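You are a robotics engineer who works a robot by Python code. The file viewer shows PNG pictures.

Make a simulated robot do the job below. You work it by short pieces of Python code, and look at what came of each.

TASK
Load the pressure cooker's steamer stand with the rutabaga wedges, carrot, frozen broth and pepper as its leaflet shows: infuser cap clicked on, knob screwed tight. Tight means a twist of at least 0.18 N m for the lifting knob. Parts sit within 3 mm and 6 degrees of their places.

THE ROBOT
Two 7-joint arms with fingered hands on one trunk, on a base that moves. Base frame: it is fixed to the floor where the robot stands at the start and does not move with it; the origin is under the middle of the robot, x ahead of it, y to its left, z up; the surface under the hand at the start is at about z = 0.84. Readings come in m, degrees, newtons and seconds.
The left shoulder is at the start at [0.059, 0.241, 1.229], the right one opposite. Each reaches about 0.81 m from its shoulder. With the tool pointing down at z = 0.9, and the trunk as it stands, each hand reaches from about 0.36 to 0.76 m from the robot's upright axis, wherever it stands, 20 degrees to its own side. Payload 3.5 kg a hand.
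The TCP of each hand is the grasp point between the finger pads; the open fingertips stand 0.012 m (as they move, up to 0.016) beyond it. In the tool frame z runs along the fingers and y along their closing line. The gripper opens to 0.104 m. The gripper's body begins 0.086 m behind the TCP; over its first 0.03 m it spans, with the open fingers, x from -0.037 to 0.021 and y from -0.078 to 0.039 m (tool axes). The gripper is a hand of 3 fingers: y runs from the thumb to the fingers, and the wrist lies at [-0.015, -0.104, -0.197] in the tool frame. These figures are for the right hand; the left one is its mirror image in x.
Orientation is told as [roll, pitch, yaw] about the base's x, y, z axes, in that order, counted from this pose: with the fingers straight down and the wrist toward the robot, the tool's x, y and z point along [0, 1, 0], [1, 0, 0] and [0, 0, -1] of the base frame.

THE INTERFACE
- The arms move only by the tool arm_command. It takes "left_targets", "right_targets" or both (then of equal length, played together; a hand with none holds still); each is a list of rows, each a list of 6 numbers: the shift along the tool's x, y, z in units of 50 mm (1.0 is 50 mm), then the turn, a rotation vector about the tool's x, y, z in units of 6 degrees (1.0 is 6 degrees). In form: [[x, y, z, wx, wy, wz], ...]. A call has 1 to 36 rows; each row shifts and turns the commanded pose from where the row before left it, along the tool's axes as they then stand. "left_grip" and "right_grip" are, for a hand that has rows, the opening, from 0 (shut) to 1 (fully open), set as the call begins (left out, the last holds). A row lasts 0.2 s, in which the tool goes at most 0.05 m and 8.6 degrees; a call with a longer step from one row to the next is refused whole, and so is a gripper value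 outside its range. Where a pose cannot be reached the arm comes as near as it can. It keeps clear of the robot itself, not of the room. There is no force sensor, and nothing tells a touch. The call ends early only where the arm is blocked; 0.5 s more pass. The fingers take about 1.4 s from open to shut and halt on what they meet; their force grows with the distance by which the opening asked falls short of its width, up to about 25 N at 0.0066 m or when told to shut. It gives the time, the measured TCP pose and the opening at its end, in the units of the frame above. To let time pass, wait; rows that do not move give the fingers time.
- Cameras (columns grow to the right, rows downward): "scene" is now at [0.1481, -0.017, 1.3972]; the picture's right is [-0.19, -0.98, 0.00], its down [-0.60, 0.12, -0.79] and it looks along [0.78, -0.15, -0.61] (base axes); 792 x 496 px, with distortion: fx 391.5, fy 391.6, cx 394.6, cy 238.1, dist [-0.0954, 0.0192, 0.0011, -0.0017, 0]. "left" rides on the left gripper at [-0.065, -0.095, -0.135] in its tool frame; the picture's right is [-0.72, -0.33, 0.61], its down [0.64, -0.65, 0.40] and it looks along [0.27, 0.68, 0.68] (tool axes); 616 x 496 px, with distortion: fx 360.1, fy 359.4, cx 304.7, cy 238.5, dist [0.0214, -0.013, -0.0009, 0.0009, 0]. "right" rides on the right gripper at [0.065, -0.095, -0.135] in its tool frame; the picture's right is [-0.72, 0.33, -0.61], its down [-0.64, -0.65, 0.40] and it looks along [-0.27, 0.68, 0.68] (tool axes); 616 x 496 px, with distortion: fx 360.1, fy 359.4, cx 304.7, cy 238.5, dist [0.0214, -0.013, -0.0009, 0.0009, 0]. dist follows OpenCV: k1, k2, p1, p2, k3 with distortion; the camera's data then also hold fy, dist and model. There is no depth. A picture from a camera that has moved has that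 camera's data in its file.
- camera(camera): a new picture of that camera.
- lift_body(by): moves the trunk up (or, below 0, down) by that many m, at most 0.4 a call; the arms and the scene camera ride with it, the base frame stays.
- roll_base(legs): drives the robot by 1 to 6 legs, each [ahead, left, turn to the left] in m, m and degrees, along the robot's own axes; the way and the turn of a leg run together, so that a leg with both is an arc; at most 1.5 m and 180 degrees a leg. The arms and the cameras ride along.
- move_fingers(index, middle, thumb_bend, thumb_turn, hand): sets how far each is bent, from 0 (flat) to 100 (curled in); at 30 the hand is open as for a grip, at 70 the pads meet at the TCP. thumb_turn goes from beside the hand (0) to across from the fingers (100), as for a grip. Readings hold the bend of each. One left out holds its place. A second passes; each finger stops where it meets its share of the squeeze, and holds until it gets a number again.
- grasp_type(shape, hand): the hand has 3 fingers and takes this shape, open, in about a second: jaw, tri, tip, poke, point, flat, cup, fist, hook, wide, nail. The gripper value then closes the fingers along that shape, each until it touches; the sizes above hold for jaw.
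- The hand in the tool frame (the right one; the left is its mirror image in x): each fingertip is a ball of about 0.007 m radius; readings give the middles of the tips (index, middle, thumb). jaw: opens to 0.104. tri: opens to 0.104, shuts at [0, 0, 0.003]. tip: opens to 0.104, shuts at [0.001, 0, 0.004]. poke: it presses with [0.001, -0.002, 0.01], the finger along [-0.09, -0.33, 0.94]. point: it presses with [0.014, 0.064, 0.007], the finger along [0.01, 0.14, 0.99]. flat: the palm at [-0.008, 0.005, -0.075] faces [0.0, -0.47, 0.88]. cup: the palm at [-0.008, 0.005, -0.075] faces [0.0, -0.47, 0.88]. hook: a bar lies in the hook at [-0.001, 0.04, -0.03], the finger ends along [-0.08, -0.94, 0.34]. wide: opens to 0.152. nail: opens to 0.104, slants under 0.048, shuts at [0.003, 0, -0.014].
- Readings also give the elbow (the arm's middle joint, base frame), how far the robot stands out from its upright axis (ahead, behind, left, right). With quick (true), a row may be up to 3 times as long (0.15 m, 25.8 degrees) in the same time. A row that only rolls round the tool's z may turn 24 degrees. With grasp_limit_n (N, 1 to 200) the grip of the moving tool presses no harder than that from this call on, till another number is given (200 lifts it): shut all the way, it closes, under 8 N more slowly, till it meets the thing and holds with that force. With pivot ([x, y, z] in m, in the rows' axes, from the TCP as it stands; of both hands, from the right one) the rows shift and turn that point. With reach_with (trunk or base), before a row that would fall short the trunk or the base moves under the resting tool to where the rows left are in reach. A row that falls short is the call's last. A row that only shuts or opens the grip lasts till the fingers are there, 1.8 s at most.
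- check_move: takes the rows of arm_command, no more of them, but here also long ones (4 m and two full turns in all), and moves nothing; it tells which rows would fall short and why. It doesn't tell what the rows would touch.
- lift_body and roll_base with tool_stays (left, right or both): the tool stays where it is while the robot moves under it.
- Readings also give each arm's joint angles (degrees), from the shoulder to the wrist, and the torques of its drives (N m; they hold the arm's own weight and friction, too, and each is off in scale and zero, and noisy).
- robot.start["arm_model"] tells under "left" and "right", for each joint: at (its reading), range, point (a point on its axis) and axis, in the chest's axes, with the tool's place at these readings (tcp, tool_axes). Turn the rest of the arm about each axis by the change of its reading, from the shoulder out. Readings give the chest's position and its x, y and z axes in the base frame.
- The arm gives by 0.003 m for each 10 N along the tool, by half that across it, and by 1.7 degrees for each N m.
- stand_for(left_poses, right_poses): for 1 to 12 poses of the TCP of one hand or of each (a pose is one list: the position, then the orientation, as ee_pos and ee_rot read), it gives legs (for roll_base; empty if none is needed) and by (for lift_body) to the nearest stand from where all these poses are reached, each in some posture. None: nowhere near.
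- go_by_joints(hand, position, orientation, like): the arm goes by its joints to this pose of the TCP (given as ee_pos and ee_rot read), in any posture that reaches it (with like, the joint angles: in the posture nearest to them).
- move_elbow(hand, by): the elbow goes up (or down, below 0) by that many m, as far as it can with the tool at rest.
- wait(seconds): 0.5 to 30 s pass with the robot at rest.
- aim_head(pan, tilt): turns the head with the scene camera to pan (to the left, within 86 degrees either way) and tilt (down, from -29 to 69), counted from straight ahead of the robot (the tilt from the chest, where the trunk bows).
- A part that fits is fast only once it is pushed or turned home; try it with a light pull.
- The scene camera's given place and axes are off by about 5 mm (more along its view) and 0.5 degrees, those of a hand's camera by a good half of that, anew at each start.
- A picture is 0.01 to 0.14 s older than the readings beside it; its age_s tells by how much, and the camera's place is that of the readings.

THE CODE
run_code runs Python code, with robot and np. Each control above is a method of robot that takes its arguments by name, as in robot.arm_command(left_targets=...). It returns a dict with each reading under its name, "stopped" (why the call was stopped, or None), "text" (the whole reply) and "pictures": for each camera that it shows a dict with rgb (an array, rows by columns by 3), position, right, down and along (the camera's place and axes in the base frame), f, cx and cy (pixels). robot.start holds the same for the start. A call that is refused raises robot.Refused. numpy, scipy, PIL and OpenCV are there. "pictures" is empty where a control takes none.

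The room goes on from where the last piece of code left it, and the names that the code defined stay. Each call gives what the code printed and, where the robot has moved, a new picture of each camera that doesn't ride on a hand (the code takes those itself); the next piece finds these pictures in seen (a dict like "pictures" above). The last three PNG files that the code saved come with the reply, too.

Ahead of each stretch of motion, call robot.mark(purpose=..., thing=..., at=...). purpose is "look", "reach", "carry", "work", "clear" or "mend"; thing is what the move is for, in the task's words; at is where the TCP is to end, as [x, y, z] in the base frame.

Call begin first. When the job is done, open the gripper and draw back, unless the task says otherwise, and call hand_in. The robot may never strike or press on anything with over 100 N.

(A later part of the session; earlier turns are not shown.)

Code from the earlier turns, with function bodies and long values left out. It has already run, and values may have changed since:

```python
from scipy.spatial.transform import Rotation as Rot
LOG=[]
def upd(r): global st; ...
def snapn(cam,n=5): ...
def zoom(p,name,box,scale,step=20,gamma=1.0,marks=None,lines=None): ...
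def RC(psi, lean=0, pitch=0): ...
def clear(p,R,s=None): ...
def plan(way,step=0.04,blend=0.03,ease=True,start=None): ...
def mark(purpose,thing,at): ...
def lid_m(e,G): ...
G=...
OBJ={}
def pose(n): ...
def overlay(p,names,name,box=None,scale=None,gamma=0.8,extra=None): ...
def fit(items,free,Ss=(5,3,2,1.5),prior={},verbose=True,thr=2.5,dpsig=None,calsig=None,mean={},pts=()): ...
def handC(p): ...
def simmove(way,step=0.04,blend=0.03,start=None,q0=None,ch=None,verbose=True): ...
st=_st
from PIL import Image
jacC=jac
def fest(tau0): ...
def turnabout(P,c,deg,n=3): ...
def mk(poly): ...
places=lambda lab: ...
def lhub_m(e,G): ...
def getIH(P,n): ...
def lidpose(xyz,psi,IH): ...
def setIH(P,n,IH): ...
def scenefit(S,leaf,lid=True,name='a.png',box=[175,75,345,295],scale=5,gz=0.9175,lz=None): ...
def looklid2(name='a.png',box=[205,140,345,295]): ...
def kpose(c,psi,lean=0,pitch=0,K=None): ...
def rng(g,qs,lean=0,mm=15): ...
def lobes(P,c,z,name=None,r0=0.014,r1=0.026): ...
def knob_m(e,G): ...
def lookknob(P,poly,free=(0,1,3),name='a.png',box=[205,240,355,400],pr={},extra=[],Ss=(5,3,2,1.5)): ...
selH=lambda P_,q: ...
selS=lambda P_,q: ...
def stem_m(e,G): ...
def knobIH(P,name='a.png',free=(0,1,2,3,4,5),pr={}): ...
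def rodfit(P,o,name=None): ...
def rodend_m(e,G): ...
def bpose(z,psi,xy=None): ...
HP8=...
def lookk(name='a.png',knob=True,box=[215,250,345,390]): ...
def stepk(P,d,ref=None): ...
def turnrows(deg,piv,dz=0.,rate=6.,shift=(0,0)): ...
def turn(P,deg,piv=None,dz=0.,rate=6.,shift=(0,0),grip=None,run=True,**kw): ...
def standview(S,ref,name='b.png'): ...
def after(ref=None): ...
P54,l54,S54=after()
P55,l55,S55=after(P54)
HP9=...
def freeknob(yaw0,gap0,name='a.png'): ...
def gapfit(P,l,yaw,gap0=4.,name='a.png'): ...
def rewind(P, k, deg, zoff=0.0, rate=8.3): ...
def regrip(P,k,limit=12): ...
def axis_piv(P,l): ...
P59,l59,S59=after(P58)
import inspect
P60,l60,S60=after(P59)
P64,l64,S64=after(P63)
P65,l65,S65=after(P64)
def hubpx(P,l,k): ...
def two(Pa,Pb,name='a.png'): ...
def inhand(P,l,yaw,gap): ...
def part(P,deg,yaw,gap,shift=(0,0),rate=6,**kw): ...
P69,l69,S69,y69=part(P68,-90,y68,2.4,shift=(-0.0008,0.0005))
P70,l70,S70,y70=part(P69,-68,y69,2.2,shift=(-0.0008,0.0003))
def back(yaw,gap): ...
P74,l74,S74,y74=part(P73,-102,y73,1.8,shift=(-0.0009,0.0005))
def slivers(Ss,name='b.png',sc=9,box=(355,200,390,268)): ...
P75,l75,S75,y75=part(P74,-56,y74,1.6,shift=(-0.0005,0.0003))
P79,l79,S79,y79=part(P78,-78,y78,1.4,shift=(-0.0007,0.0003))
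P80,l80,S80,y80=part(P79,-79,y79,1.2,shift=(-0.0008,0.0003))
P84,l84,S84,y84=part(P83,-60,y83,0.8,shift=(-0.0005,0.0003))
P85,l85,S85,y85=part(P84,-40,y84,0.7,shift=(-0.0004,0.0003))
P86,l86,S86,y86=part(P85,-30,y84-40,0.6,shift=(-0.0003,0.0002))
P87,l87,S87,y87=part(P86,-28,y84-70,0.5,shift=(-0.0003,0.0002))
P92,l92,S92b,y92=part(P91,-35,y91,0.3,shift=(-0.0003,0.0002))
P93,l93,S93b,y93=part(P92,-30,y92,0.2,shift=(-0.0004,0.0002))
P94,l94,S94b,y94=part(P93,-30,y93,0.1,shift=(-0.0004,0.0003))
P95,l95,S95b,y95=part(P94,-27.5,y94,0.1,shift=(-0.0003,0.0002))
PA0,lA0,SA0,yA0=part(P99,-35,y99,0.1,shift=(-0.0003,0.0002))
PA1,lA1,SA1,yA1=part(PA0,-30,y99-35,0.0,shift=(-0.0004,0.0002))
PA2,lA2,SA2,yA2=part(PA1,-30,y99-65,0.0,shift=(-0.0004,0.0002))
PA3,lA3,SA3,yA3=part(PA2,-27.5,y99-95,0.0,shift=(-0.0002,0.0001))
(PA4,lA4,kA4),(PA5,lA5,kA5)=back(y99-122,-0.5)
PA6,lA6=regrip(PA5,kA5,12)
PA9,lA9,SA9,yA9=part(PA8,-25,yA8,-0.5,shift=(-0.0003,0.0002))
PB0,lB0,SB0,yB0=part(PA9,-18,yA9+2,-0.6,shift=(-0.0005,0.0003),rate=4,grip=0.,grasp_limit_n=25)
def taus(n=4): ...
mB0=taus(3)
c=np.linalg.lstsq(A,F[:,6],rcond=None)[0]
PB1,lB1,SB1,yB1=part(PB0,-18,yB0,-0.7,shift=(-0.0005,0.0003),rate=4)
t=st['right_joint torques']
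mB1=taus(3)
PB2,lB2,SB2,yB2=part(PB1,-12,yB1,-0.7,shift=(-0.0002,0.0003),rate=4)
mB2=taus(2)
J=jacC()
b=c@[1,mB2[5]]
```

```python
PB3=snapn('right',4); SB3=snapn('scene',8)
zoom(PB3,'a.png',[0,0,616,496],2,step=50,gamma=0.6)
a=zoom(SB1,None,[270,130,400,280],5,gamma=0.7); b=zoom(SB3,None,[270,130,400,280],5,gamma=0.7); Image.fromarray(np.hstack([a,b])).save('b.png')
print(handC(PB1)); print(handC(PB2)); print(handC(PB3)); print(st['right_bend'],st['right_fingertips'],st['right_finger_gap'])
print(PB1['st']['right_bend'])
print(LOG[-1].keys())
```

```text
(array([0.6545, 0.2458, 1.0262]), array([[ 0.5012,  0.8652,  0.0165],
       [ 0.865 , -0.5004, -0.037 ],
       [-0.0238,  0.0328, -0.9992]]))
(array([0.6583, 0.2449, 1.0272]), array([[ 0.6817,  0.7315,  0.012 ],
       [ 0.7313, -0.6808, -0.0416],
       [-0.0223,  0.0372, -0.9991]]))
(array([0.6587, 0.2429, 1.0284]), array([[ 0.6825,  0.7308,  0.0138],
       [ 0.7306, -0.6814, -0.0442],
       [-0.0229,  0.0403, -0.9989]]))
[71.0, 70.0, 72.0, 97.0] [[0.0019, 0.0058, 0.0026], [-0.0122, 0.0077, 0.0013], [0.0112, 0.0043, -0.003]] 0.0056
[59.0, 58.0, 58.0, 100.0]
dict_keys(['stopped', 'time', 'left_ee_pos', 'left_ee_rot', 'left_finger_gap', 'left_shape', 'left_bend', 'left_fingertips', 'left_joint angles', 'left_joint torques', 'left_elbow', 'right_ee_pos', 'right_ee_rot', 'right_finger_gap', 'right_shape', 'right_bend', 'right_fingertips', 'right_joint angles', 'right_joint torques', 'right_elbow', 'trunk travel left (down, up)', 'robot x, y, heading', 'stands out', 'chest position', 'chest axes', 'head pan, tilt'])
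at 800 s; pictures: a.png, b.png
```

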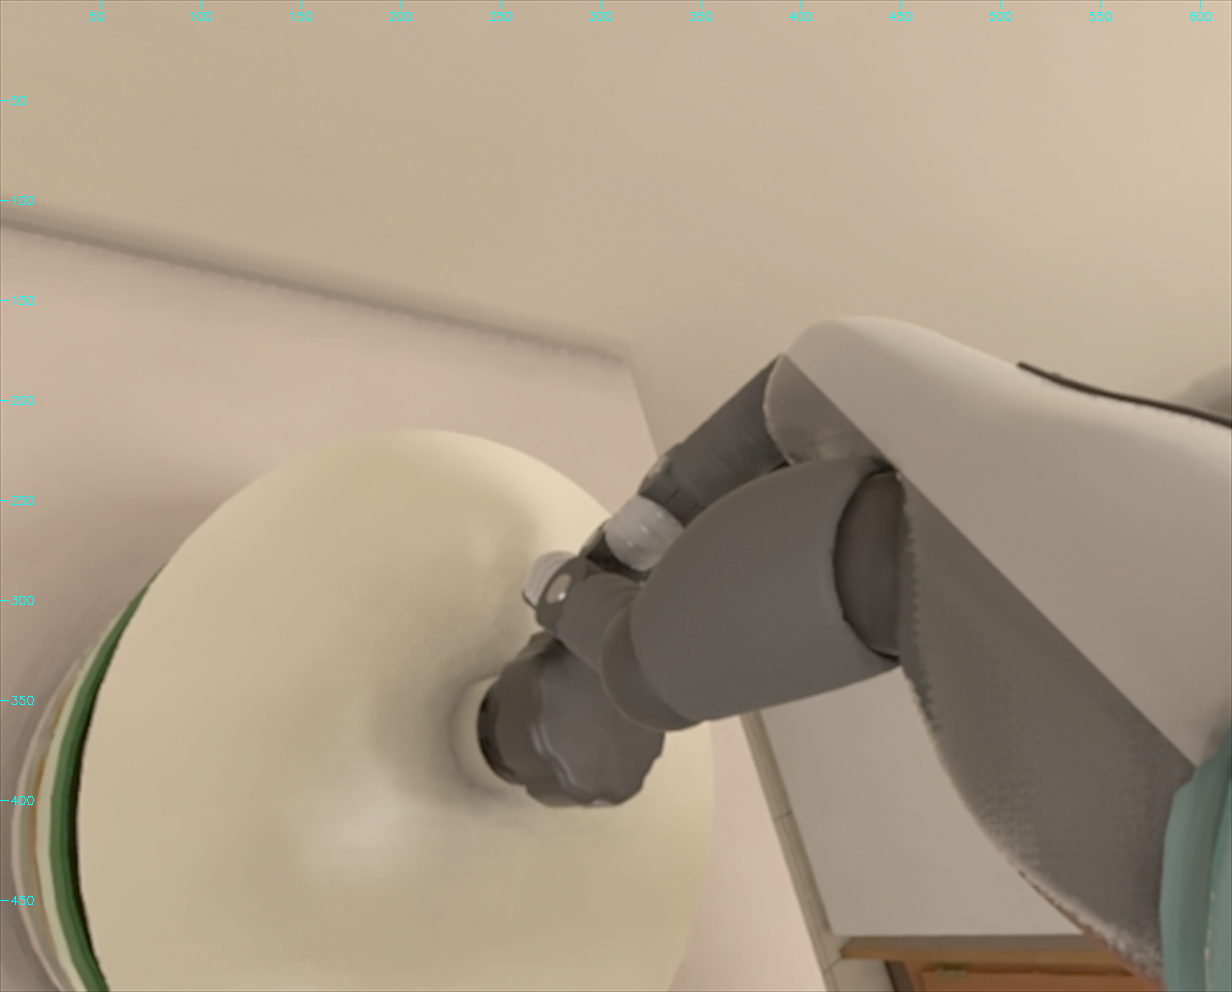

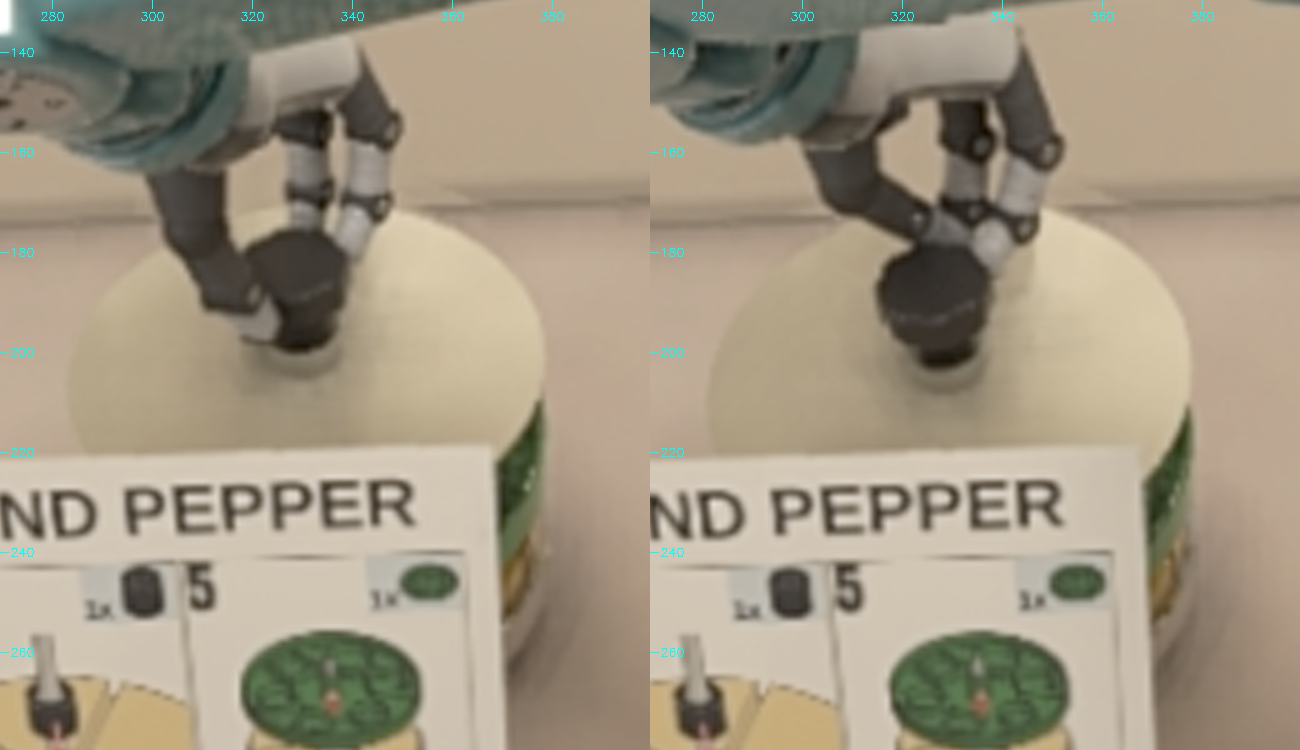

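```python
print(HP8)
poly=np.array([(255,320),(255,270),(290,250),(320,215),(390,165),(430,150),(616,200),(616,496),(520,470),(450,345),(362,372),(335,400),(280,412),(235,400),(230,330)],np.float32)
OBJ['ld']=[0.646,0.247,0.982,0.,0.,-2.]
for i in range(2):
    fit([(PB3,'ld',lid_m,mk(poly))],[('ld',i) for i in(0,1,2,4,5)],Ss=(10,8,5,3,2,1.5),prior={('ld',0):0.01,('ld',1):0.01,('ld',2):0.005,('ld',4):4,('ld',5):4})
lB3=np.array(OBJ['ld']); overlay(PB3,['ld',('ld',lhub_m)],'a.png',box=[0,180,400,496],scale=3,gamma=0.6); overlay(SB3,['ld',('ld',lhub_m)],'b.png',box=[270,150,400,240],scale=8)
p,R=handC(PB3); print(lB3, pose('ld'))
```

```text
[[238. 385.]
 [238. 300.]
 [280. 265.]
 [290. 245.]
 [310. 225.]
 [380. 170.]
 [420. 155.]
 [616. 200.]
 [616. 496.]
 [500. 440.]
 [450. 345.]
 [362. 402.]
 [340. 412.]
 [285. 412.]]
ld0=641.47(0.31) ld1=246.19(0.23) ld2=982.64(0.66) ld4=-0.98(0.69) ld5=-4.40(0.26)
  n,med 381:ld:23:0.08
ld0=641.47(0.31) ld1=246.19(0.23) ld2=982.63(0.66) ld4=-0.98(0.70) ld5=-4.41(0.26)
  n,med 381:ld:23:0.08
[ 0.6415  0.2462  0.9826  0.     -0.9834 -4.4069] [ 0.6415  0.2462  0.9826  0.     -0.9834 -4.4069]
at 800 s; pictures: a.png, b.png
```

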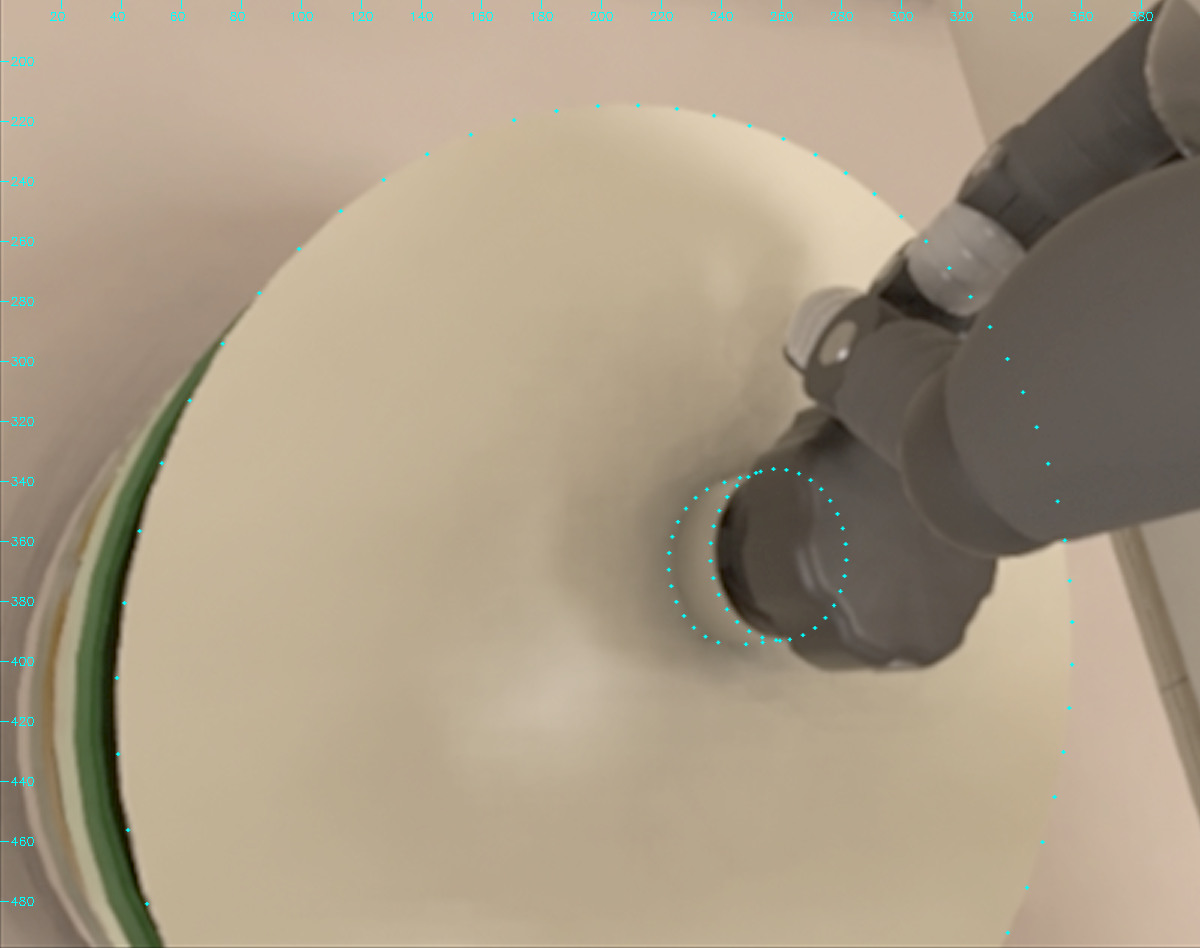

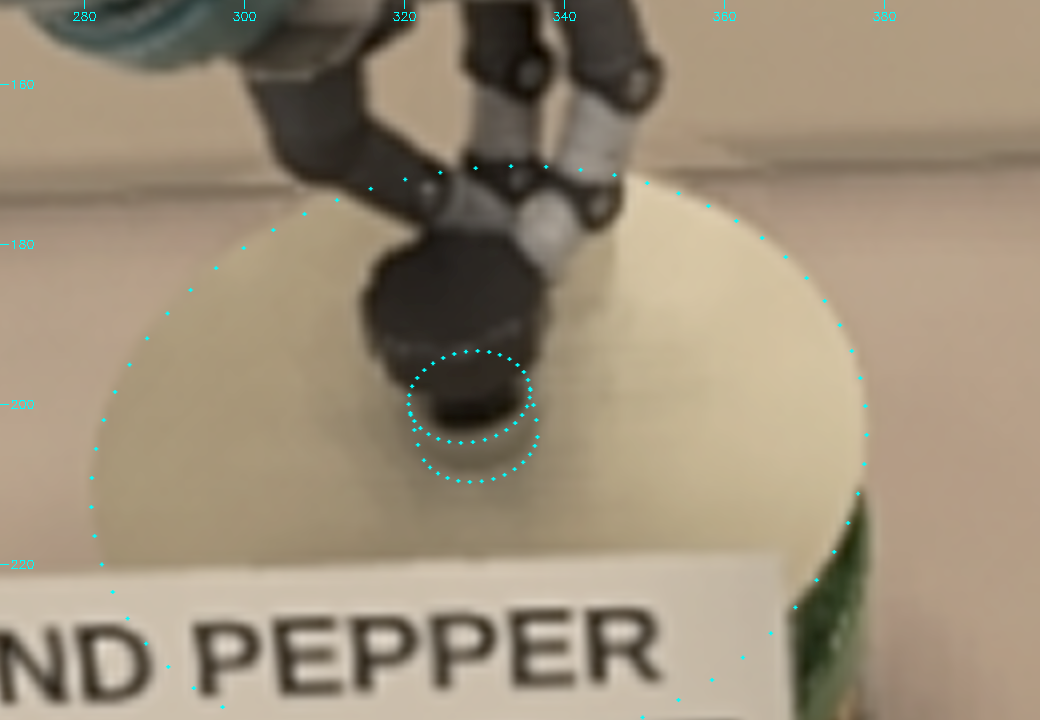

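```python
print('force by hand',fest(np.array([12.3,-0.5,3.4,-0.2,0.,-0.4,0.03])).round(1))
p,R=handC(PB3); mark('mend','steamer stand',p+[0.017,-0.002,-0.003])
d=np.array([0.017,-0.002,-0.003]); w=np.ones(12); w[0]=w[-1]=0.5; w/=w.sum()
rows=[[*map(float,R.T@(d*x)/0.05),0,0,0] for x in w]
r=upd(robot.arm_command(right_targets=rows)); print(r.get('stopped'),st['right_joint torques'],st['right_fingertips'],st['right_bend'])
PB4=snapn('right',4); SB4=snapn('scene',8); print(handC(PB4))
OBJ['ld']=[0.651,0.245,0.979,0.,0.,-1.]
for i in range(2):
    fit([(PB4,'ld',lid_m,mk(poly))],[('ld',i) for i in(0,1,2,4,5)],Ss=(10,8,5,3,2,1.5),prior={('ld',0):0.01,('ld',1):0.01,('ld',2):0.005,('ld',4):4,('ld',5):4})
lB4=np.array(OBJ['ld']); overlay(PB4,['ld',('ld',lhub_m)],'a.png',box=[0,180,400,496],scale=3,gamma=0.6)
a=zoom(SB1,None,[270,130,400,280],5,gamma=0.7); b=zoom(SB4,None,[270,130,400,280],5,gamma=0.7); Image.fromarray(np.hstack([a,b])).save('b.png')
```

```text
force by hand [-7.9  3.8 -5.1]
None [12.75, -4.12, 4.66, 1.56, 1.0, 0.57, 0.08] [[0.005, 0.0044, 0.0039], [-0.0115, 0.0063, 0.0032], [0.0132, 0.0033, -0.0019]] [71.0, 70.0, 74.0, 96.0]
(array([0.6733, 0.24  , 1.0242]), array([[ 0.6809,  0.7323,  0.0077],
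       [ 0.7318, -0.68  , -0.0463],
       [-0.0287,  0.0372, -0.9989]]))
ld0=651.72(0.51) ld1=245.43(0.33) ld2=978.68(1.20) ld4=-0.45(0.82) ld5=-0.37(0.31)
  n,med 383:ld:25:0.12
ld0=651.74(0.50) ld1=245.42(0.33) ld2=978.63(1.19) ld4=-0.49(0.82) ld5=-0.37(0.31)
  n,med 383:ld:25:0.12
at 803 s; pictures: scene, a.png, b.png
```

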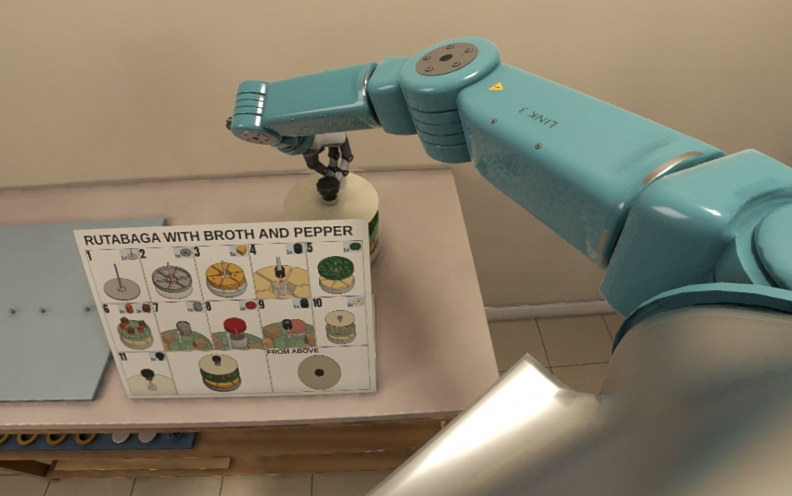

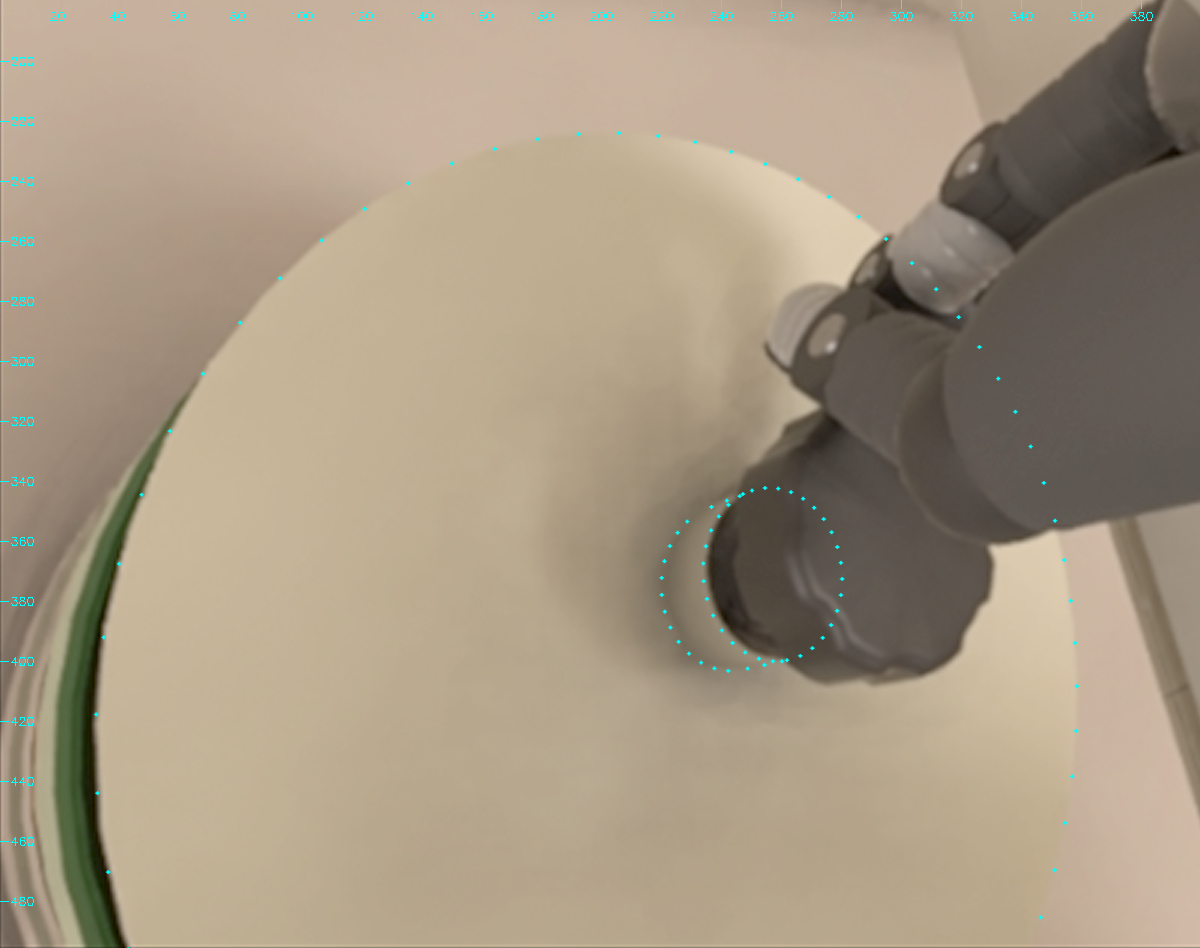

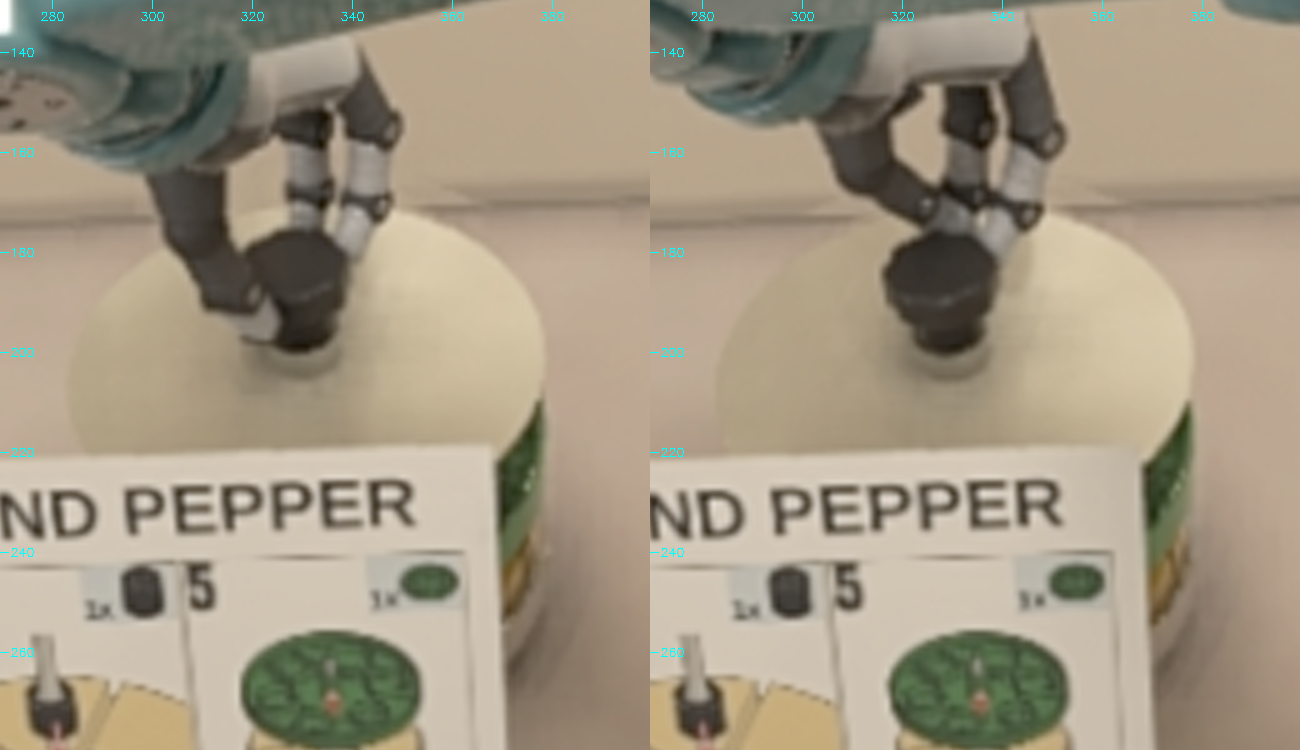

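```python
print('force by hand',fest(np.array([12.3,-0.5,3.4,-0.2,0.,-0.4,0.03])).round(1))
p,R=handC(PB4); print('knob centre in tool',(R.T@(np.r_[lB4[:2],1.021]-p)*1000).round(1))
d1=np.array([0.007,-0.008,0.001]); d2=np.array([0.004,-0.005,0.014])
mark('mend','knob',p+d1+d2)
rows=[[*map(float,R.T@(d1*x)/0.05),0,0,0] for x in (0.1,0.15,0.2,0.25,0.3)]+[[*map(float,R.T@(d2*x)/0.05),0,0,0] for x in (0.3,0.4,0.3)]
r=upd(robot.arm_command(right_targets=rows)); print(r.get('stopped'),st['right_joint torques'],st['right_fingertips'],st['right_bend'])
PB5=snapn('right',4); SB5=snapn('scene',8); print(handC(PB5))
zoom(PB5,'a.png',[0,180,400,496],3,gamma=0.6)
a=zoom(SB1,None,[270,130,400,280],5,gamma=0.7); b=zoom(SB5,None,[270,130,400,280],5,gamma=0.7); Image.fromarray(np.hstack([a,b])).save('b.png')
```

```text
force by hand [-3.3  5.6 -0.6]
knob centre in tool [-10.6 -19.6   2.7]
None [13.7, 0.54, 3.42, -0.51, -0.58, -0.29, 0.11] [[0.0044, 0.0036, 0.0039], [-0.0102, -0.0038, -0.0017], [0.0127, 0.004, -0.002]] [71.0, 74.0, 76.0, 96.0]
(array([0.6809, 0.2311, 1.0374]), array([[ 0.6766,  0.7363,  0.0067],
       [ 0.7358, -0.6758, -0.0422],
       [-0.0266,  0.0335, -0.9991]]))
at 805 s; pictures: scene, a.png, b.png
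```

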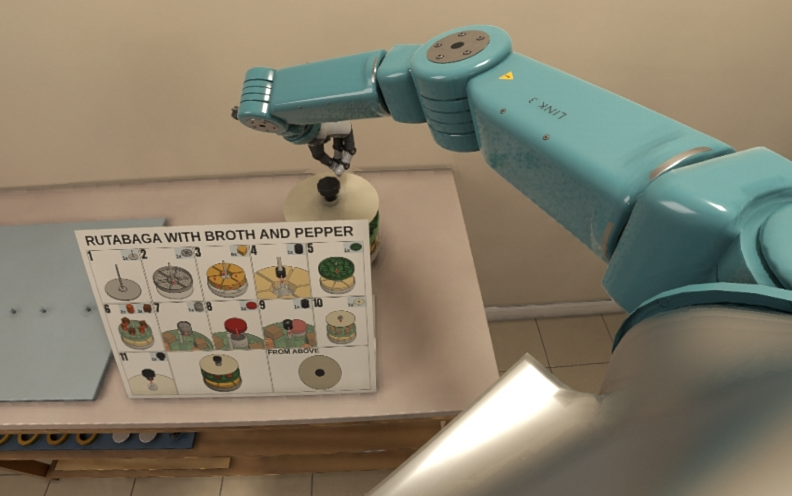

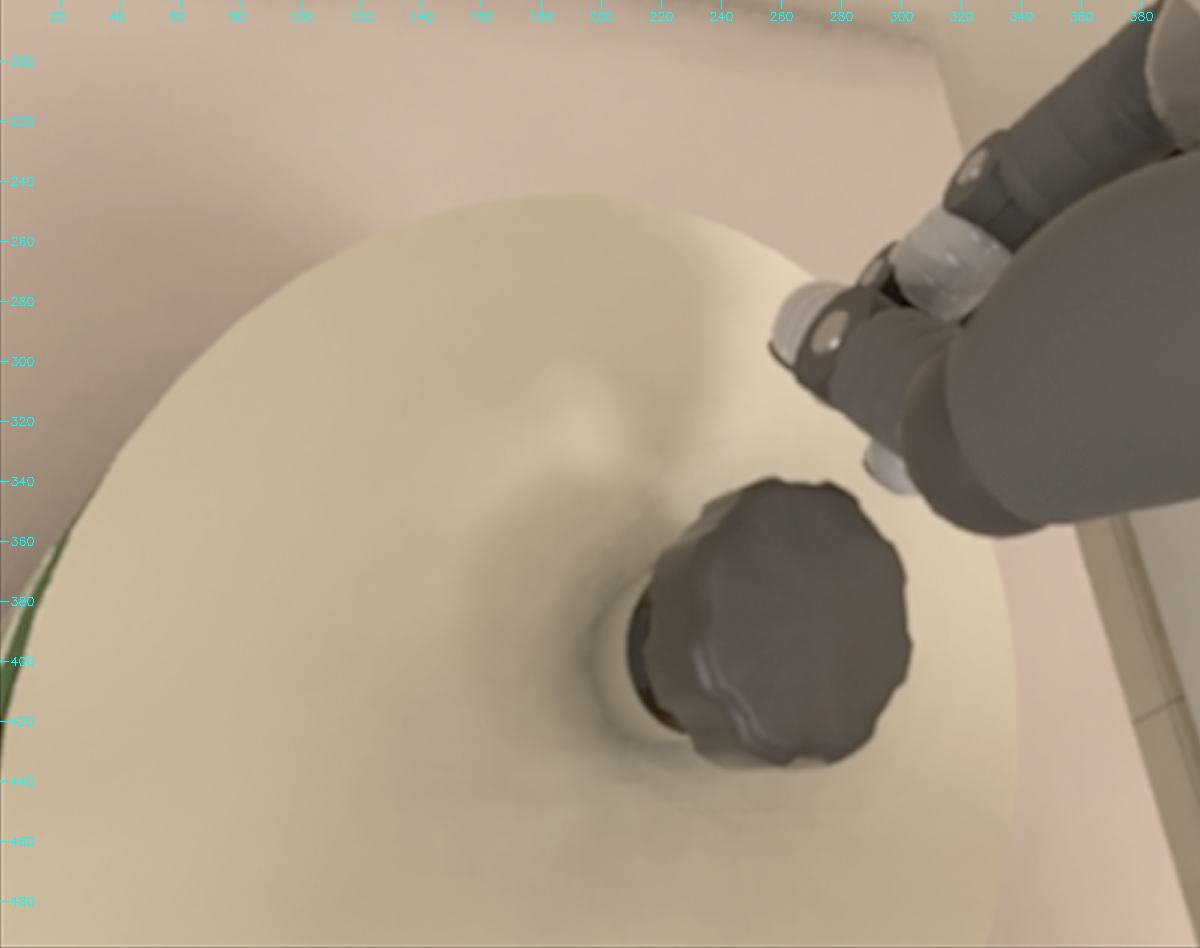

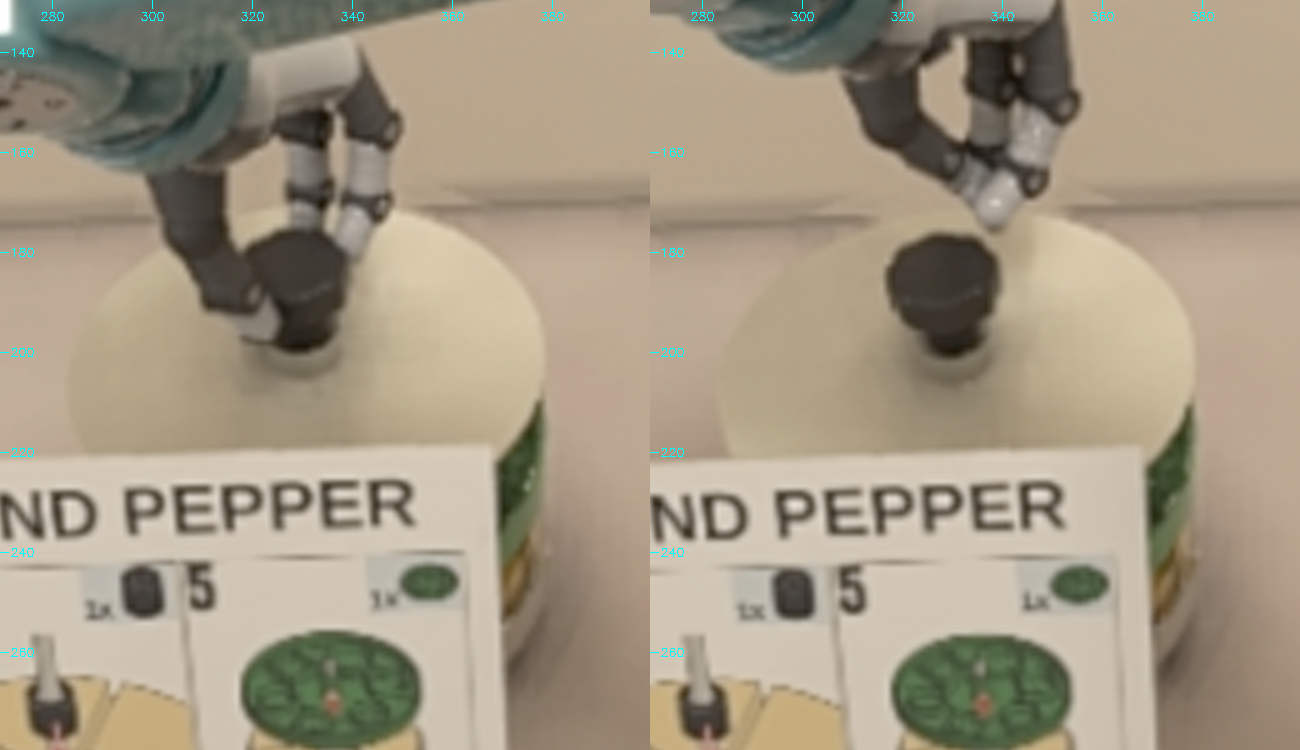

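```python
poly5=np.array([(255,330),(250,270),(290,250),(320,215),(390,165),(430,150),(616,200),(616,496),(520,470),(450,345),(345,365),(310,352),(285,345)],np.float32)
OBJ['ld']=[0.652,0.245,0.978,0.,0.,0.]
fit([(PB5,'ld',lid_m,mk(poly5))],[('ld',i) for i in(0,1,2,4,5)],Ss=(10,8,5,3,2,1.5),prior={('ld',0):0.005,('ld',1):0.005,('ld',2):0.002,('ld',4):1,('ld',5):1}); lB5=np.array(OBJ['ld'])
for y0 in (-1385,-1395,-1405):
    OBJ['kn']=[lB5[0],lB5[1],lB5[2]+G['lh_h']-0.0005,y0,0.,0.]
    sel=lambda P_,q:~((q[:,0]<235)&(q[:,1]>368))
    fit([(PB5,'kn',knob_m,sel)],[('kn',i) for i in(0,1,2,3)],Ss=(4,3,2,1.5),prior={('kn',0):0.001,('kn',1):0.001,('kn',2):0.002,('kn',3):20})
overlay(PB5,['kn'],'a.png',box=[190,320,320,450],scale=7.5,gamma=0.55)
slivers([SB1,SA2,SA3,SB5])
```

```text
ld0=651.32(0.61) ld1=245.06(0.36) ld2=978.40(1.10) ld4=-0.20(0.67) ld5=-0.32(0.48)
  n,med 385:ld:21:0.11
kn0=651.89(0.09) kn1=245.04(0.32) kn2=996.26(0.42) kn3=-1384.32(0.73)
  n,med 385:kn:31:0.12
kn0=651.89(0.09) kn1=245.04(0.32) kn2=996.26(0.42) kn3=-1384.33(0.73)
  n,med 385:kn:31:0.12
kn0=650.61(0.11) kn1=245.03(0.42) kn2=996.78(0.57) kn3=-1409.32(1.27)
  n,med 385:kn:22:0.47
at 805 s; pictures: a.png, b.png
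```

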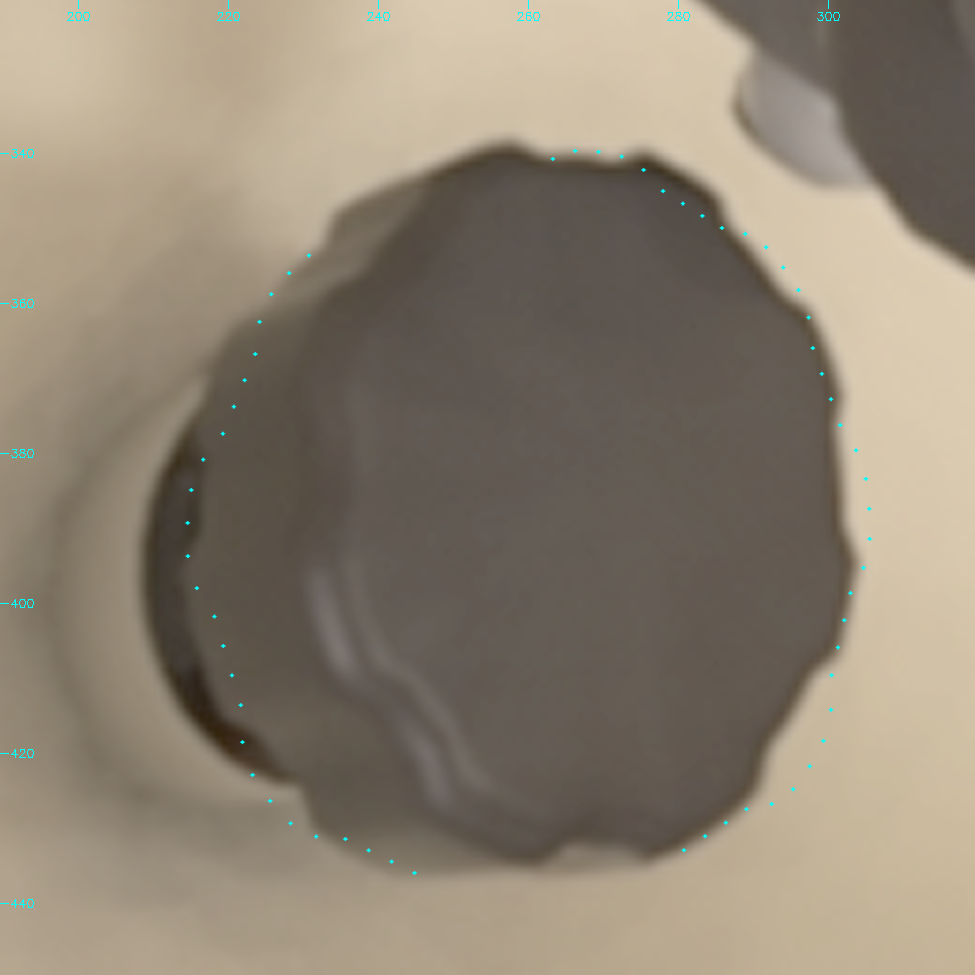

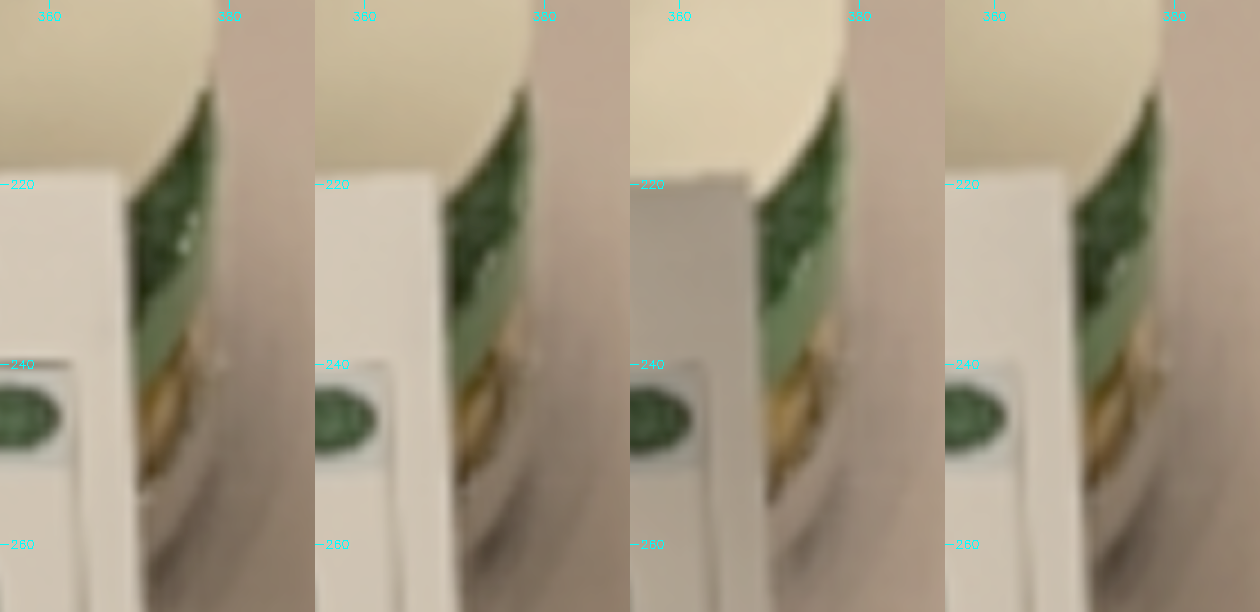

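```python
def kfit(P,l,y0,sel,name=None,box=None,tilt=(0.,0.),pxy=0.002):
    Rk=Rot.from_euler('xy',tilt,degrees=True).as_matrix()
    OBJ['kn']=[*(np.array(l[:3])+Rk@[0.0003,0,G['lh_h']+0.0002]),y0,tilt[0],tilt[1]]
    for i in range(2):
        fit([(P,'kn',knob_m,sel)],[('kn',i) for i in(0,1,2,3)],Ss=(4,3,2,1.5) if i==0 else (2,1.5),prior={('kn',0):pxy,('kn',1):pxy,('kn',2):0.0007,('kn',3):20},verbose=i==1)
    return overlay(P,['kn'],name,box=box or [215,250,345,380],scale=5,gamma=0.55)
selA=lambda P_,q:mk(HP9)(P_,q)&~((q[:,0]<264)&(q[:,1]>303))&(q[:,1]<310)
print(HP9)
ims=[]
for P,l,y in ((PA5,lA5,-1269),(PA6,lA6,-1269),(PA9,lA9,-1356),(PB0,lB0,-1372),(PB1,lB1,-1386)):
    ims.append(kfit(P,l,y,selA))
ims.append(kfit(PB5,lB5,-1385,lambda P_,q:~((q[:,0]<235)&(q[:,1]>368)),box=[190,320,320,450]))
kfit(PB5,lB5,-1385,lambda P_,q:~((q[:,0]<235)&(q[:,1]>368))&(q[:,1]<378))
Image.fromarray(np.vstack([np.hstack(ims[2:4]),np.hstack(ims[4:6])])).save('a.png')
selB=lambda P_,q:(q[:,1]>366)&(q[:,0]>262)|((q[:,0]<275)&(q[:,1]<345)&(q[:,1]>322))
a=kfit(PB3,lB3,-1385,selB,box=[215,300,345,430],tilt=lB3[4:6]); b=kfit(PB4,lB4,-1385,selB,box=[215,300,345,430],tilt=(0,0))
Image.fromarray(np.hstack([a,b])).save('b.png')
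```

```text
[[230. 400.]
 [234. 372.]
 [256. 356.]
 [290. 345.]
 [312. 330.]
 [324. 303.]
 [345. 280.]
 [616. 200.]
 [616. 496.]
 [500. 440.]
 [450. 345.]
 [362. 410.]
 [340. 425.]
 [280. 430.]]
kn0=656.66(0.22) kn1=244.52(0.58) kn2=996.36(0.61) kn3=-1267.37(1.62)
  n,med 366:kn:19:0.12
kn0=655.27(0.52) kn1=245.46(1.83) kn2=996.30(0.69) kn3=-1269.45(3.40)
  n,med 367:kn:5:0.14
kn0=653.31(1.43) kn1=243.28(0.29) kn2=997.38(0.69) kn3=-1353.66(5.81)
  n,med 373:kn:4:0.04
kn0=652.66(1.55) kn1=245.23(0.63) kn2=996.15(0.69) kn3=-1369.99(6.74)
  n,med 375:kn:4:0.01
kn0=652.89(1.34) kn1=245.12(1.00) kn2=996.96(0.69) kn3=-1385.25(6.75)
  n,med 377:kn:4:0.03
kn0=651.90(0.09) kn1=245.07(0.29) kn2=996.31(0.38) kn3=-1384.31(0.73)
  n,med 385:kn:31:0.13
kn0=651.90(0.27) kn1=245.03(0.58) kn2=996.27(0.62) kn3=-1384.42(1.41)
  n,med 385:kn:10:0.13
kn0=640.84(0.11) kn1=245.43(0.40) kn2=1000.14(0.50) kn3=-1385.52(1.28)
  n,med 381:kn:17:0.22
kn0=652.47(0.11) kn1=244.95(0.38) kn2=996.27(0.47) kn3=-1384.88(1.31)
  n,med 383:kn:17:0.13
at 805 s; pictures: a.png, b.png
```

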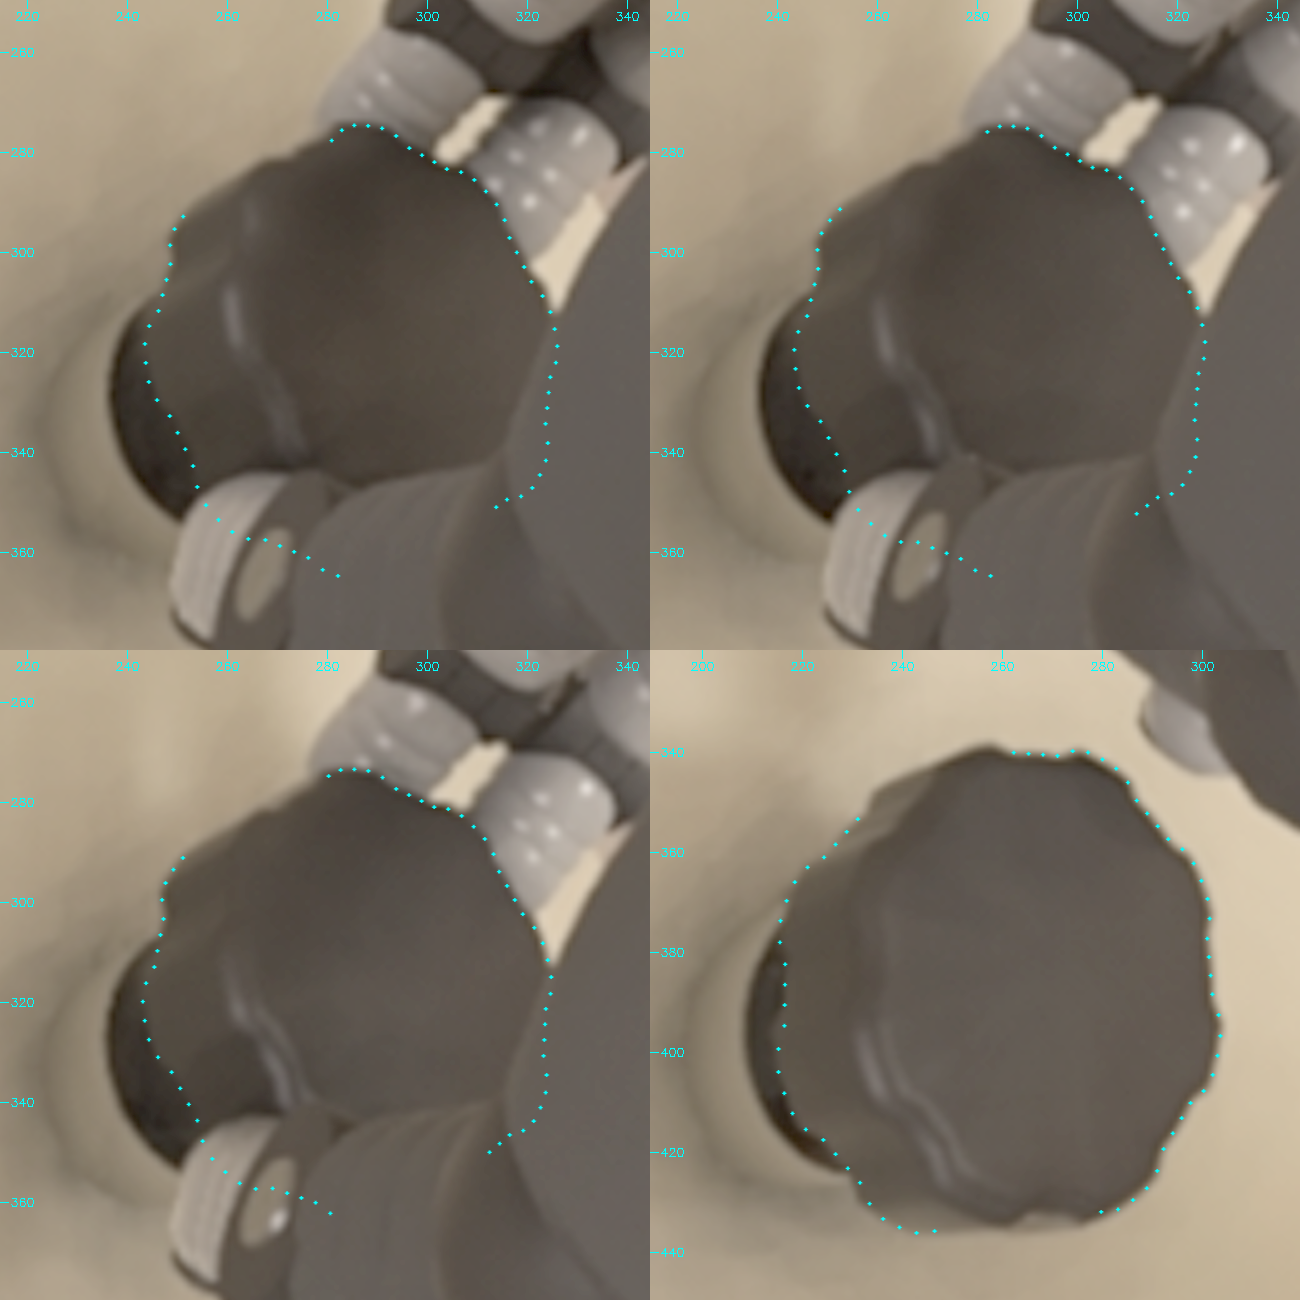

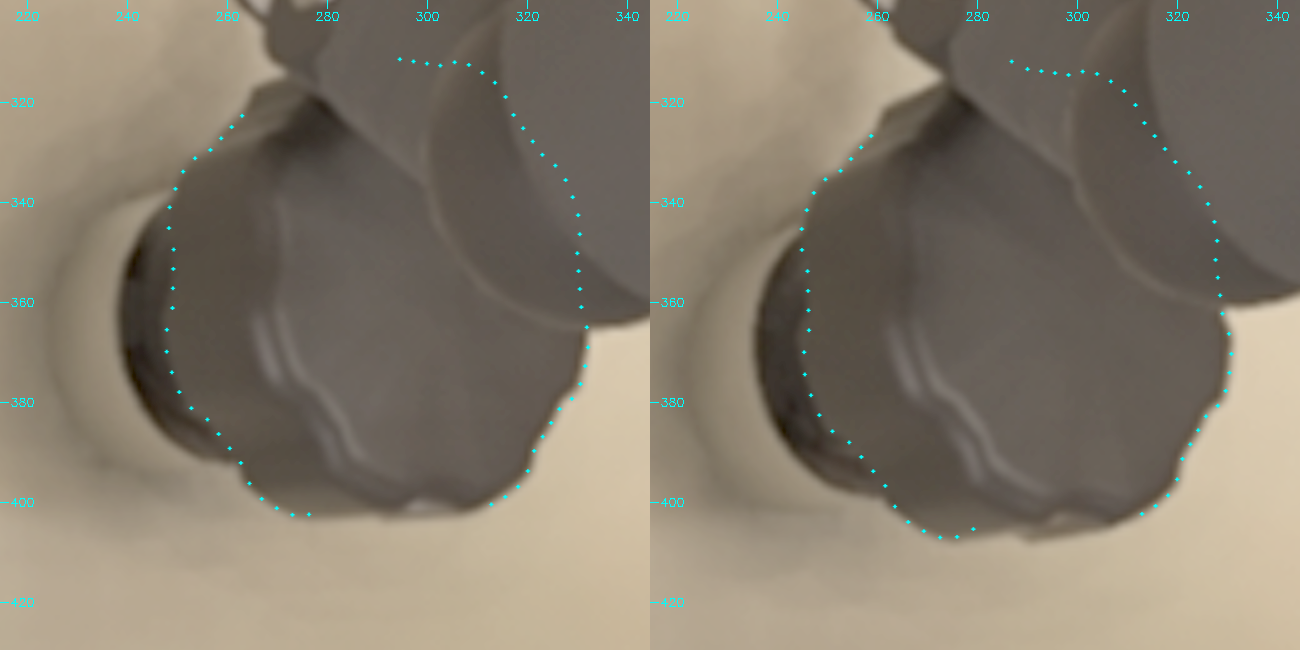

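```python
def jac_at(q):
    s=st['right_joint angles']; st['right_joint angles']=list(q); J=jacC(); st['right_joint angles']=s; return J
base_=np.array([P['st']['right_joint torques'] for P in (P86,P94,PA2)]); print(base_, base_.mean(0))
J1=jac_at(PB1['st']['right_joint angles']); print(J1.round(3))
for sT in (0.02,0.05,0.1,0.2):
    dt=mB1-base_.mean(0); sn=np.array([0.6,0.5,0.4,0.35,0.12,0.12,0.025]); pr=np.array([5,5,8,sT,sT,1.])
    A=J1.T/sn[:,None]; H=A.T@A+np.diag(1/pr**2); x=np.linalg.solve(H,A.T@(dt/sn)); print(sT,x.round(3),np.sqrt(np.diag(np.linalg.inv(H))).round(3))
# all free-running stops: scatter of joint 7 about a force-only model
Fs=[P54,P55,P59,P60,P64,P65,P69,P70,P74,P75,P79,P80,P84,P85,P86,P87,P92,P93,P94,P95,PA0,PA1,PA2,PA3]
T=np.array([P['st']['right_joint torques'] for P in Fs]); print(T[:,6].round(2), T[:,6].mean(), T[:,6].std())
A=np.c_[np.ones(len(T)),T[:,4],T[:,5]]; cc=np.linalg.lstsq(A,T[:,6],rcond=None)[0]; print(cc,(A@cc-T[:,6]).std())
for m in (mB0,mB1): print('twist',(m[6]-cc@[1,m[4],m[5]])/0.78)
```

```text
[[11.68 -0.64  3.95 -0.14 -0.15  0.    0.1 ]
 [13.02  0.05  3.89 -0.65 -0.33 -0.72  0.04]
 [12.34 -0.16  3.97 -0.05  0.05 -0.6  -0.01]] [12.3467 -0.25    3.9367 -0.28   -0.1433 -0.44    0.0433]
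[[ 0.273  0.294 -0.024 -0.291 -0.193  0.022  0.028]
 [ 0.189 -0.508  0.278  0.188  0.006  0.217  0.025]
 [ 0.551  0.005  0.194 -0.059 -0.102 -0.041  0.009]
 [ 0.569 -0.093  0.982  0.04   0.216  0.829  0.533]
 [-0.822 -0.064  0.156  0.354  0.91   0.02  -0.331]
 [ 0.    -0.994 -0.102  0.934 -0.354  0.558 -0.779]]
0.02 [-0.34   0.817 -0.966  0.001  0.001 -0.275] [0.665 0.423 0.954 0.02  0.02  0.038]
0.05 [-0.333  0.803 -0.954  0.005  0.005 -0.274] [0.688 0.465 0.96  0.05  0.049 0.046]
0.1 [-0.314  0.757 -0.917  0.019  0.016 -0.27 ] [0.757 0.585 0.976 0.096 0.093 0.067]
0.2 [-0.292  0.621 -0.82   0.057  0.039 -0.256] [0.94  0.874 1.021 0.177 0.158 0.112]
[ 0.06 -0.01  0.01 -0.05  0.1   0.08  0.11 -0.01  0.04  0.01  0.01 -0.04  0.1   0.06  0.1   0.1   0.08  0.05  0.04  0.07  0.06  0.02 -0.01 -0.05] 0.03875 0.04910129835350589
[ 0.0673 -0.0411  0.0978] 0.02274965129919582
twist 0.22232471901319495
twist 0.3000776339139121
at 805 s; pictures: none, as the robot has not moved
```

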